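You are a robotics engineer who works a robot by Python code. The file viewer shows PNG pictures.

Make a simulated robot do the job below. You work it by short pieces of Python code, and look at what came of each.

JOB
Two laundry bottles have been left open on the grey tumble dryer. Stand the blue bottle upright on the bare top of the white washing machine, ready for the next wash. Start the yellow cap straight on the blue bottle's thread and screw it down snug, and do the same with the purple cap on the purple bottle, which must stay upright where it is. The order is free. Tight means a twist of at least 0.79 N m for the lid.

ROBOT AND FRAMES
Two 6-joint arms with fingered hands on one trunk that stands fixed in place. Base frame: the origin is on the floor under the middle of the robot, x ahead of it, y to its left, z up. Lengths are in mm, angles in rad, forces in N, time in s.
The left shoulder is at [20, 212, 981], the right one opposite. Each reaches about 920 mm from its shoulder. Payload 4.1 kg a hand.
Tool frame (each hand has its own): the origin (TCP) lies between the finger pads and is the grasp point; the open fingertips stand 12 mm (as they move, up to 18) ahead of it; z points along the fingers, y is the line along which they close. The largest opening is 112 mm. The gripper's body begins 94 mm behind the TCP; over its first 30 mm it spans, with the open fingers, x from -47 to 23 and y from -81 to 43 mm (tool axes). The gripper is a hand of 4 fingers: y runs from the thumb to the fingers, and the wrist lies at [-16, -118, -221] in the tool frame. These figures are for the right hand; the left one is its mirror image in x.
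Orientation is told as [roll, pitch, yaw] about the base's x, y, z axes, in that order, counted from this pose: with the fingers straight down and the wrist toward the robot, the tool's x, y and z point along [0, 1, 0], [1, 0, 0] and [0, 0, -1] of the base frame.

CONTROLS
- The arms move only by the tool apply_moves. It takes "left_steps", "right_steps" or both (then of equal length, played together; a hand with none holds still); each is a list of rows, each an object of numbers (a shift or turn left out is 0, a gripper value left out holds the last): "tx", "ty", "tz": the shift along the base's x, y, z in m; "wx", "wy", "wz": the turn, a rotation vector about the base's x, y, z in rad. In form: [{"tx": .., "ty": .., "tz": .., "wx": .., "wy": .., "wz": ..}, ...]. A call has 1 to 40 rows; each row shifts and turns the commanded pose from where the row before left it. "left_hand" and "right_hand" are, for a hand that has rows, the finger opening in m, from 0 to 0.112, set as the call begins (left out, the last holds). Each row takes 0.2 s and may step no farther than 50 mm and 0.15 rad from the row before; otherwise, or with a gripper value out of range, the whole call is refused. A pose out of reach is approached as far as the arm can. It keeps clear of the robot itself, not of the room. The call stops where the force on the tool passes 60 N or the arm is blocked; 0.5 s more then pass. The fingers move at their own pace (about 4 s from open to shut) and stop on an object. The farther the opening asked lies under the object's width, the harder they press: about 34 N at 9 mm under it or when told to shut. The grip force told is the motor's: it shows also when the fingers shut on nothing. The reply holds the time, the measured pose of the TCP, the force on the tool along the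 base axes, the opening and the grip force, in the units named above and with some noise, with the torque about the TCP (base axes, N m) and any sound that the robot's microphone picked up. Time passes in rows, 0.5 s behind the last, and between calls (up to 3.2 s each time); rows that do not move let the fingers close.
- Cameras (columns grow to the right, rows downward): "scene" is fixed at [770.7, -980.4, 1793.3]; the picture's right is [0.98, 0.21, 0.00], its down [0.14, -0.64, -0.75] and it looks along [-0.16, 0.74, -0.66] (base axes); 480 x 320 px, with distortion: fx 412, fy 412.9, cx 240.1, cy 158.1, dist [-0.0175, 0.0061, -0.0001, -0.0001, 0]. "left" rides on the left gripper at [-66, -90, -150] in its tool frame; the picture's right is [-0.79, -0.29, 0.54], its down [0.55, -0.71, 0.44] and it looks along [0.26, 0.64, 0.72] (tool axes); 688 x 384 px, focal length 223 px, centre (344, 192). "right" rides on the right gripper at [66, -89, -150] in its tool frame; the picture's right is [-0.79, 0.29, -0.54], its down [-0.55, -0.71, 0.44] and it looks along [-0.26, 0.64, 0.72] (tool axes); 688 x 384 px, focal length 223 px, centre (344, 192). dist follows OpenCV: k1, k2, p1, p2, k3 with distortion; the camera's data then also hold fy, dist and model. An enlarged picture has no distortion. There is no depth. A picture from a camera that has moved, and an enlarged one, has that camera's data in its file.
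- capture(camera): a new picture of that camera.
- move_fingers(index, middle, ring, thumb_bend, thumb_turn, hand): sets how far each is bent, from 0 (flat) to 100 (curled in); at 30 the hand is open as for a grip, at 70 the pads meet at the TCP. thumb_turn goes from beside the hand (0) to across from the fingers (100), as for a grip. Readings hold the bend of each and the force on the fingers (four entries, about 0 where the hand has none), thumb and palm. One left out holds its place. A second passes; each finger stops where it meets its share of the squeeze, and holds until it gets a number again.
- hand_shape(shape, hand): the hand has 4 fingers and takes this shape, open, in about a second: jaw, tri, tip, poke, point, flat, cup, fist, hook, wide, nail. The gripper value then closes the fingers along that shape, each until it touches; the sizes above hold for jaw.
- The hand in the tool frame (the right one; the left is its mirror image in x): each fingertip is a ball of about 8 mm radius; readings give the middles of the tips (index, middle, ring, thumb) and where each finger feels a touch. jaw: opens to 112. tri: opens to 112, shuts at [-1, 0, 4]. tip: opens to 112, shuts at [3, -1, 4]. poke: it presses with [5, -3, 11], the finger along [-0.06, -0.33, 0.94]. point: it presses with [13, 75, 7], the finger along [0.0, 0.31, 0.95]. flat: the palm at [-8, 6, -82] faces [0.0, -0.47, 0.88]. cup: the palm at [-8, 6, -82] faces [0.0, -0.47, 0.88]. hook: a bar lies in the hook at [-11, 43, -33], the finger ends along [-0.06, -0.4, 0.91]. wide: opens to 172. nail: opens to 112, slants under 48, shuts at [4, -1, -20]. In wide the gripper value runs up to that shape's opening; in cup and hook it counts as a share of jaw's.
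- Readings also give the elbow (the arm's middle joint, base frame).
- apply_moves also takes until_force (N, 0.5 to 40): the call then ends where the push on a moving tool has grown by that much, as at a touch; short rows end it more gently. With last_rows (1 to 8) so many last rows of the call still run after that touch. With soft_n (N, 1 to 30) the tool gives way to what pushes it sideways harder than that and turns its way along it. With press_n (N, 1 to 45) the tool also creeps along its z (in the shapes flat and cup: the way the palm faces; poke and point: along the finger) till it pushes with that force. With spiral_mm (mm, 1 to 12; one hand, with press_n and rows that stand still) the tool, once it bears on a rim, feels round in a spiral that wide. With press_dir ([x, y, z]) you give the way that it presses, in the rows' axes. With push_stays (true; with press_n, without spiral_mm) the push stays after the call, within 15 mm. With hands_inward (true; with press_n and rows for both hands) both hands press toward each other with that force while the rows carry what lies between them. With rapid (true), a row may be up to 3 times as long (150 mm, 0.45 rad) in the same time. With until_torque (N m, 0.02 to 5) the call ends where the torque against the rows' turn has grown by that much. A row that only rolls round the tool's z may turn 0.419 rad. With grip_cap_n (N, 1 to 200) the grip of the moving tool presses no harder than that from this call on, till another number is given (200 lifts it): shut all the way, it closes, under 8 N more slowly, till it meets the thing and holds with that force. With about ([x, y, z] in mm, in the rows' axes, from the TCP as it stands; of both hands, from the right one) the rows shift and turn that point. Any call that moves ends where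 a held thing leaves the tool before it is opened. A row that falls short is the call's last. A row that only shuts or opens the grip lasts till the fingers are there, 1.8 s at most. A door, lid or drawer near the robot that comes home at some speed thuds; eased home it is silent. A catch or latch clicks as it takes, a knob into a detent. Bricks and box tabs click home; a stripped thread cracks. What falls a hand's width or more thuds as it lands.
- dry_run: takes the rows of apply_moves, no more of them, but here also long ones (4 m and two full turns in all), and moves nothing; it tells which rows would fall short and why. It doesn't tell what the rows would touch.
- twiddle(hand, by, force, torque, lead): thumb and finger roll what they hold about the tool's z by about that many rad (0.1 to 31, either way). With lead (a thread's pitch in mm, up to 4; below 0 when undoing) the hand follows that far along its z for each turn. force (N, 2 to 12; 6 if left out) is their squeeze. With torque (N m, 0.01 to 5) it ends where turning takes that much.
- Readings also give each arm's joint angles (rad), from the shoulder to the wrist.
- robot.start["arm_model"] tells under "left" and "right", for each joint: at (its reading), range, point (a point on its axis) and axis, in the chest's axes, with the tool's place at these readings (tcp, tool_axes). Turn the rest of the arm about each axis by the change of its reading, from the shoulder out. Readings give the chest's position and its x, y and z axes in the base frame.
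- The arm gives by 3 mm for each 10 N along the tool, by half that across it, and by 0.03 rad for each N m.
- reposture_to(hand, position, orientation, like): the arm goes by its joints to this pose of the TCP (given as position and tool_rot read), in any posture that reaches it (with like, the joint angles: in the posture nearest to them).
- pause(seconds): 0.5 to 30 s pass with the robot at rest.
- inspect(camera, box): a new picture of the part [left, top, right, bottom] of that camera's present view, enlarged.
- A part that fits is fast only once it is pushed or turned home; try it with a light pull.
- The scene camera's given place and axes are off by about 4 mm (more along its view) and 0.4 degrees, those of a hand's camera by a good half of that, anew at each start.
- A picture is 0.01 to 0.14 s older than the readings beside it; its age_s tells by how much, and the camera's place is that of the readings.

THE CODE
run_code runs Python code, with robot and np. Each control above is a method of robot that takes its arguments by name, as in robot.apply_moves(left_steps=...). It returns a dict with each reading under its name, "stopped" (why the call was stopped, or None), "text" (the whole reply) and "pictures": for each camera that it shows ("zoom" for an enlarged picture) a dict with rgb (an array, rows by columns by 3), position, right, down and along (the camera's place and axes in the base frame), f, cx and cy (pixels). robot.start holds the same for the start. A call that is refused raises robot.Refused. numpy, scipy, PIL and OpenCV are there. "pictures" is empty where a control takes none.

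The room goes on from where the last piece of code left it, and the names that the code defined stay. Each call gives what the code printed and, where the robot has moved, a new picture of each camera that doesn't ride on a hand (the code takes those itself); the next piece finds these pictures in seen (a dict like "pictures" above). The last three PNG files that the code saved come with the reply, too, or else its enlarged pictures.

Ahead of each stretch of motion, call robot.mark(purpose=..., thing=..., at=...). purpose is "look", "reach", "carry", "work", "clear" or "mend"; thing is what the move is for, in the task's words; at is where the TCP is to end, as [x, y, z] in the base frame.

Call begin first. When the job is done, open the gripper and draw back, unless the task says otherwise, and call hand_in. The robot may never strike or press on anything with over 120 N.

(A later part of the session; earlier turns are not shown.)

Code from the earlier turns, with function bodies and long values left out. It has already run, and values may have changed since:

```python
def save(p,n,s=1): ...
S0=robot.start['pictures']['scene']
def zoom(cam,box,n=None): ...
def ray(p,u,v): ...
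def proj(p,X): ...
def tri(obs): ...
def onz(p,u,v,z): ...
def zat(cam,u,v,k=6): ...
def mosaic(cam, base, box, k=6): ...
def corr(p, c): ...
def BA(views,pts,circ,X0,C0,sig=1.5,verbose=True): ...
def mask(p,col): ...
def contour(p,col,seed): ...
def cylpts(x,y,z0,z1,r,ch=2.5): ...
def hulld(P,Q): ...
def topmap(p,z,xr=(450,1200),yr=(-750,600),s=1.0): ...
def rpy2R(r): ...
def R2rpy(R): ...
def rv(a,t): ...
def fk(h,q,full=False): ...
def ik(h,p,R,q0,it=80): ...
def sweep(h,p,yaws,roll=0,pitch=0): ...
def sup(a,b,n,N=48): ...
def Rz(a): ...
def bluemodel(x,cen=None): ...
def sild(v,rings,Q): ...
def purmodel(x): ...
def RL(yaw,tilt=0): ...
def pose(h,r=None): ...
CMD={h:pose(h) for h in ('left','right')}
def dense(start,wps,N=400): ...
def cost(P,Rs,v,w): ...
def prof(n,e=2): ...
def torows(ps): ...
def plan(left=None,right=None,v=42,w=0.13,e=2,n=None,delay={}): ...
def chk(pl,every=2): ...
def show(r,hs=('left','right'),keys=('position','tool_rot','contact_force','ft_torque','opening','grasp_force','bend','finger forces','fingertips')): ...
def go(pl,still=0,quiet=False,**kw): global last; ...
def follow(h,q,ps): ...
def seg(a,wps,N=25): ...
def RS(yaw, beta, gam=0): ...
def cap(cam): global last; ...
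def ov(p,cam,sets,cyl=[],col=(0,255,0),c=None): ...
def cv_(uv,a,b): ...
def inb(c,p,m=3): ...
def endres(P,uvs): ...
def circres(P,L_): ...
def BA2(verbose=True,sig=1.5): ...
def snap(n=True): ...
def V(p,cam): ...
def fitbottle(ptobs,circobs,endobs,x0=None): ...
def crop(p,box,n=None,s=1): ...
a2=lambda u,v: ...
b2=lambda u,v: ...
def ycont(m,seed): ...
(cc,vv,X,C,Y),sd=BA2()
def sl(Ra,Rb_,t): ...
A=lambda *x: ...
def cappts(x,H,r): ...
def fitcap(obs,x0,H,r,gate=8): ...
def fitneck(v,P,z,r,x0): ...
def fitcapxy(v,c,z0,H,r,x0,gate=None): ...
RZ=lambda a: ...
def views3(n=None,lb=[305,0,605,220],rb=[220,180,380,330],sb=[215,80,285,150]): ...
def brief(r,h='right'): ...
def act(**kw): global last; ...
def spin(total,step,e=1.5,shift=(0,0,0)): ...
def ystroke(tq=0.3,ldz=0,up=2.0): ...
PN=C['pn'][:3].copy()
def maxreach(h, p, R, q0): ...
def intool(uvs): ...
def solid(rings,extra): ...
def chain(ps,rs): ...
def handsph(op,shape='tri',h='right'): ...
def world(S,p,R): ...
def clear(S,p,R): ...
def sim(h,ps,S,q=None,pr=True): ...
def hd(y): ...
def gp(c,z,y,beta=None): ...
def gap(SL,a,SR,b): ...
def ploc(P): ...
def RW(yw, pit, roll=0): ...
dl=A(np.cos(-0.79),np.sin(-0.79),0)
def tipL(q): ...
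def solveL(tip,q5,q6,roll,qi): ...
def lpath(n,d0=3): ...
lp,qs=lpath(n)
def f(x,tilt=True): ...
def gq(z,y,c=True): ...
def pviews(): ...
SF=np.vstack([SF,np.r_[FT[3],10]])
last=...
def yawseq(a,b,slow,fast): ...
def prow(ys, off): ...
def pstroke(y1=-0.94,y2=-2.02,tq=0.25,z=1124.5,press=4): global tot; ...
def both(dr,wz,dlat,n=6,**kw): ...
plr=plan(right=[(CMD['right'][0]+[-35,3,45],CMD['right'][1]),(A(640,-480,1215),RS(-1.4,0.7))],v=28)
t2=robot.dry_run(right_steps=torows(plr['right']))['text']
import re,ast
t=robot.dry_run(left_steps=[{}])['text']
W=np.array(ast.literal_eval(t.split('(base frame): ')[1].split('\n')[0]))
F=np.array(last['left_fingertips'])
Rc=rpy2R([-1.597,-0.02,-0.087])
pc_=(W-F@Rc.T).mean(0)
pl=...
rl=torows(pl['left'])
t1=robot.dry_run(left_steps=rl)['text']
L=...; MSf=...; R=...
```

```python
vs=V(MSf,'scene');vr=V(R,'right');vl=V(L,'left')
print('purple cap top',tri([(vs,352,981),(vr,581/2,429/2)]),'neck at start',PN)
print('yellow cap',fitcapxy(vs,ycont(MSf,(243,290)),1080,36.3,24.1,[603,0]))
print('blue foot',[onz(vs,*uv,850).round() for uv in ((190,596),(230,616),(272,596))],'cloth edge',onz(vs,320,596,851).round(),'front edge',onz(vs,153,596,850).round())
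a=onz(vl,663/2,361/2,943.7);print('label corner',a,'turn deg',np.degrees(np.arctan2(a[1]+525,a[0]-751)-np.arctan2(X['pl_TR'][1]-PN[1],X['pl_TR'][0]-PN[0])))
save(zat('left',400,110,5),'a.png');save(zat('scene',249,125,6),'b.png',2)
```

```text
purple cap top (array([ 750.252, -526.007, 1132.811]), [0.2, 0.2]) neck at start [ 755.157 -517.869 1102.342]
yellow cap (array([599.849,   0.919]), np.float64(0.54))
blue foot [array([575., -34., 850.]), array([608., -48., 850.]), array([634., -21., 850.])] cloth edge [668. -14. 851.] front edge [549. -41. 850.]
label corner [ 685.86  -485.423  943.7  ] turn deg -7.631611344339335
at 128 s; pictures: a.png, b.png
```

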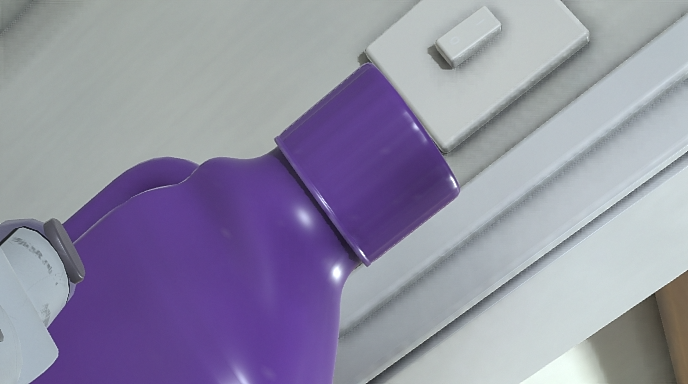

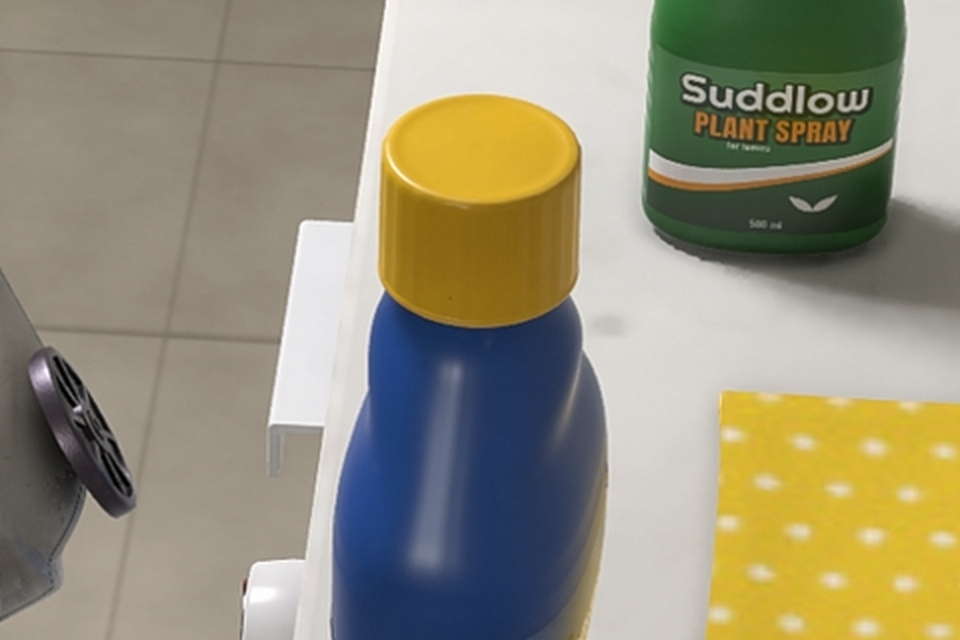

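Request:
hand_in()

```text
Handed in.
```

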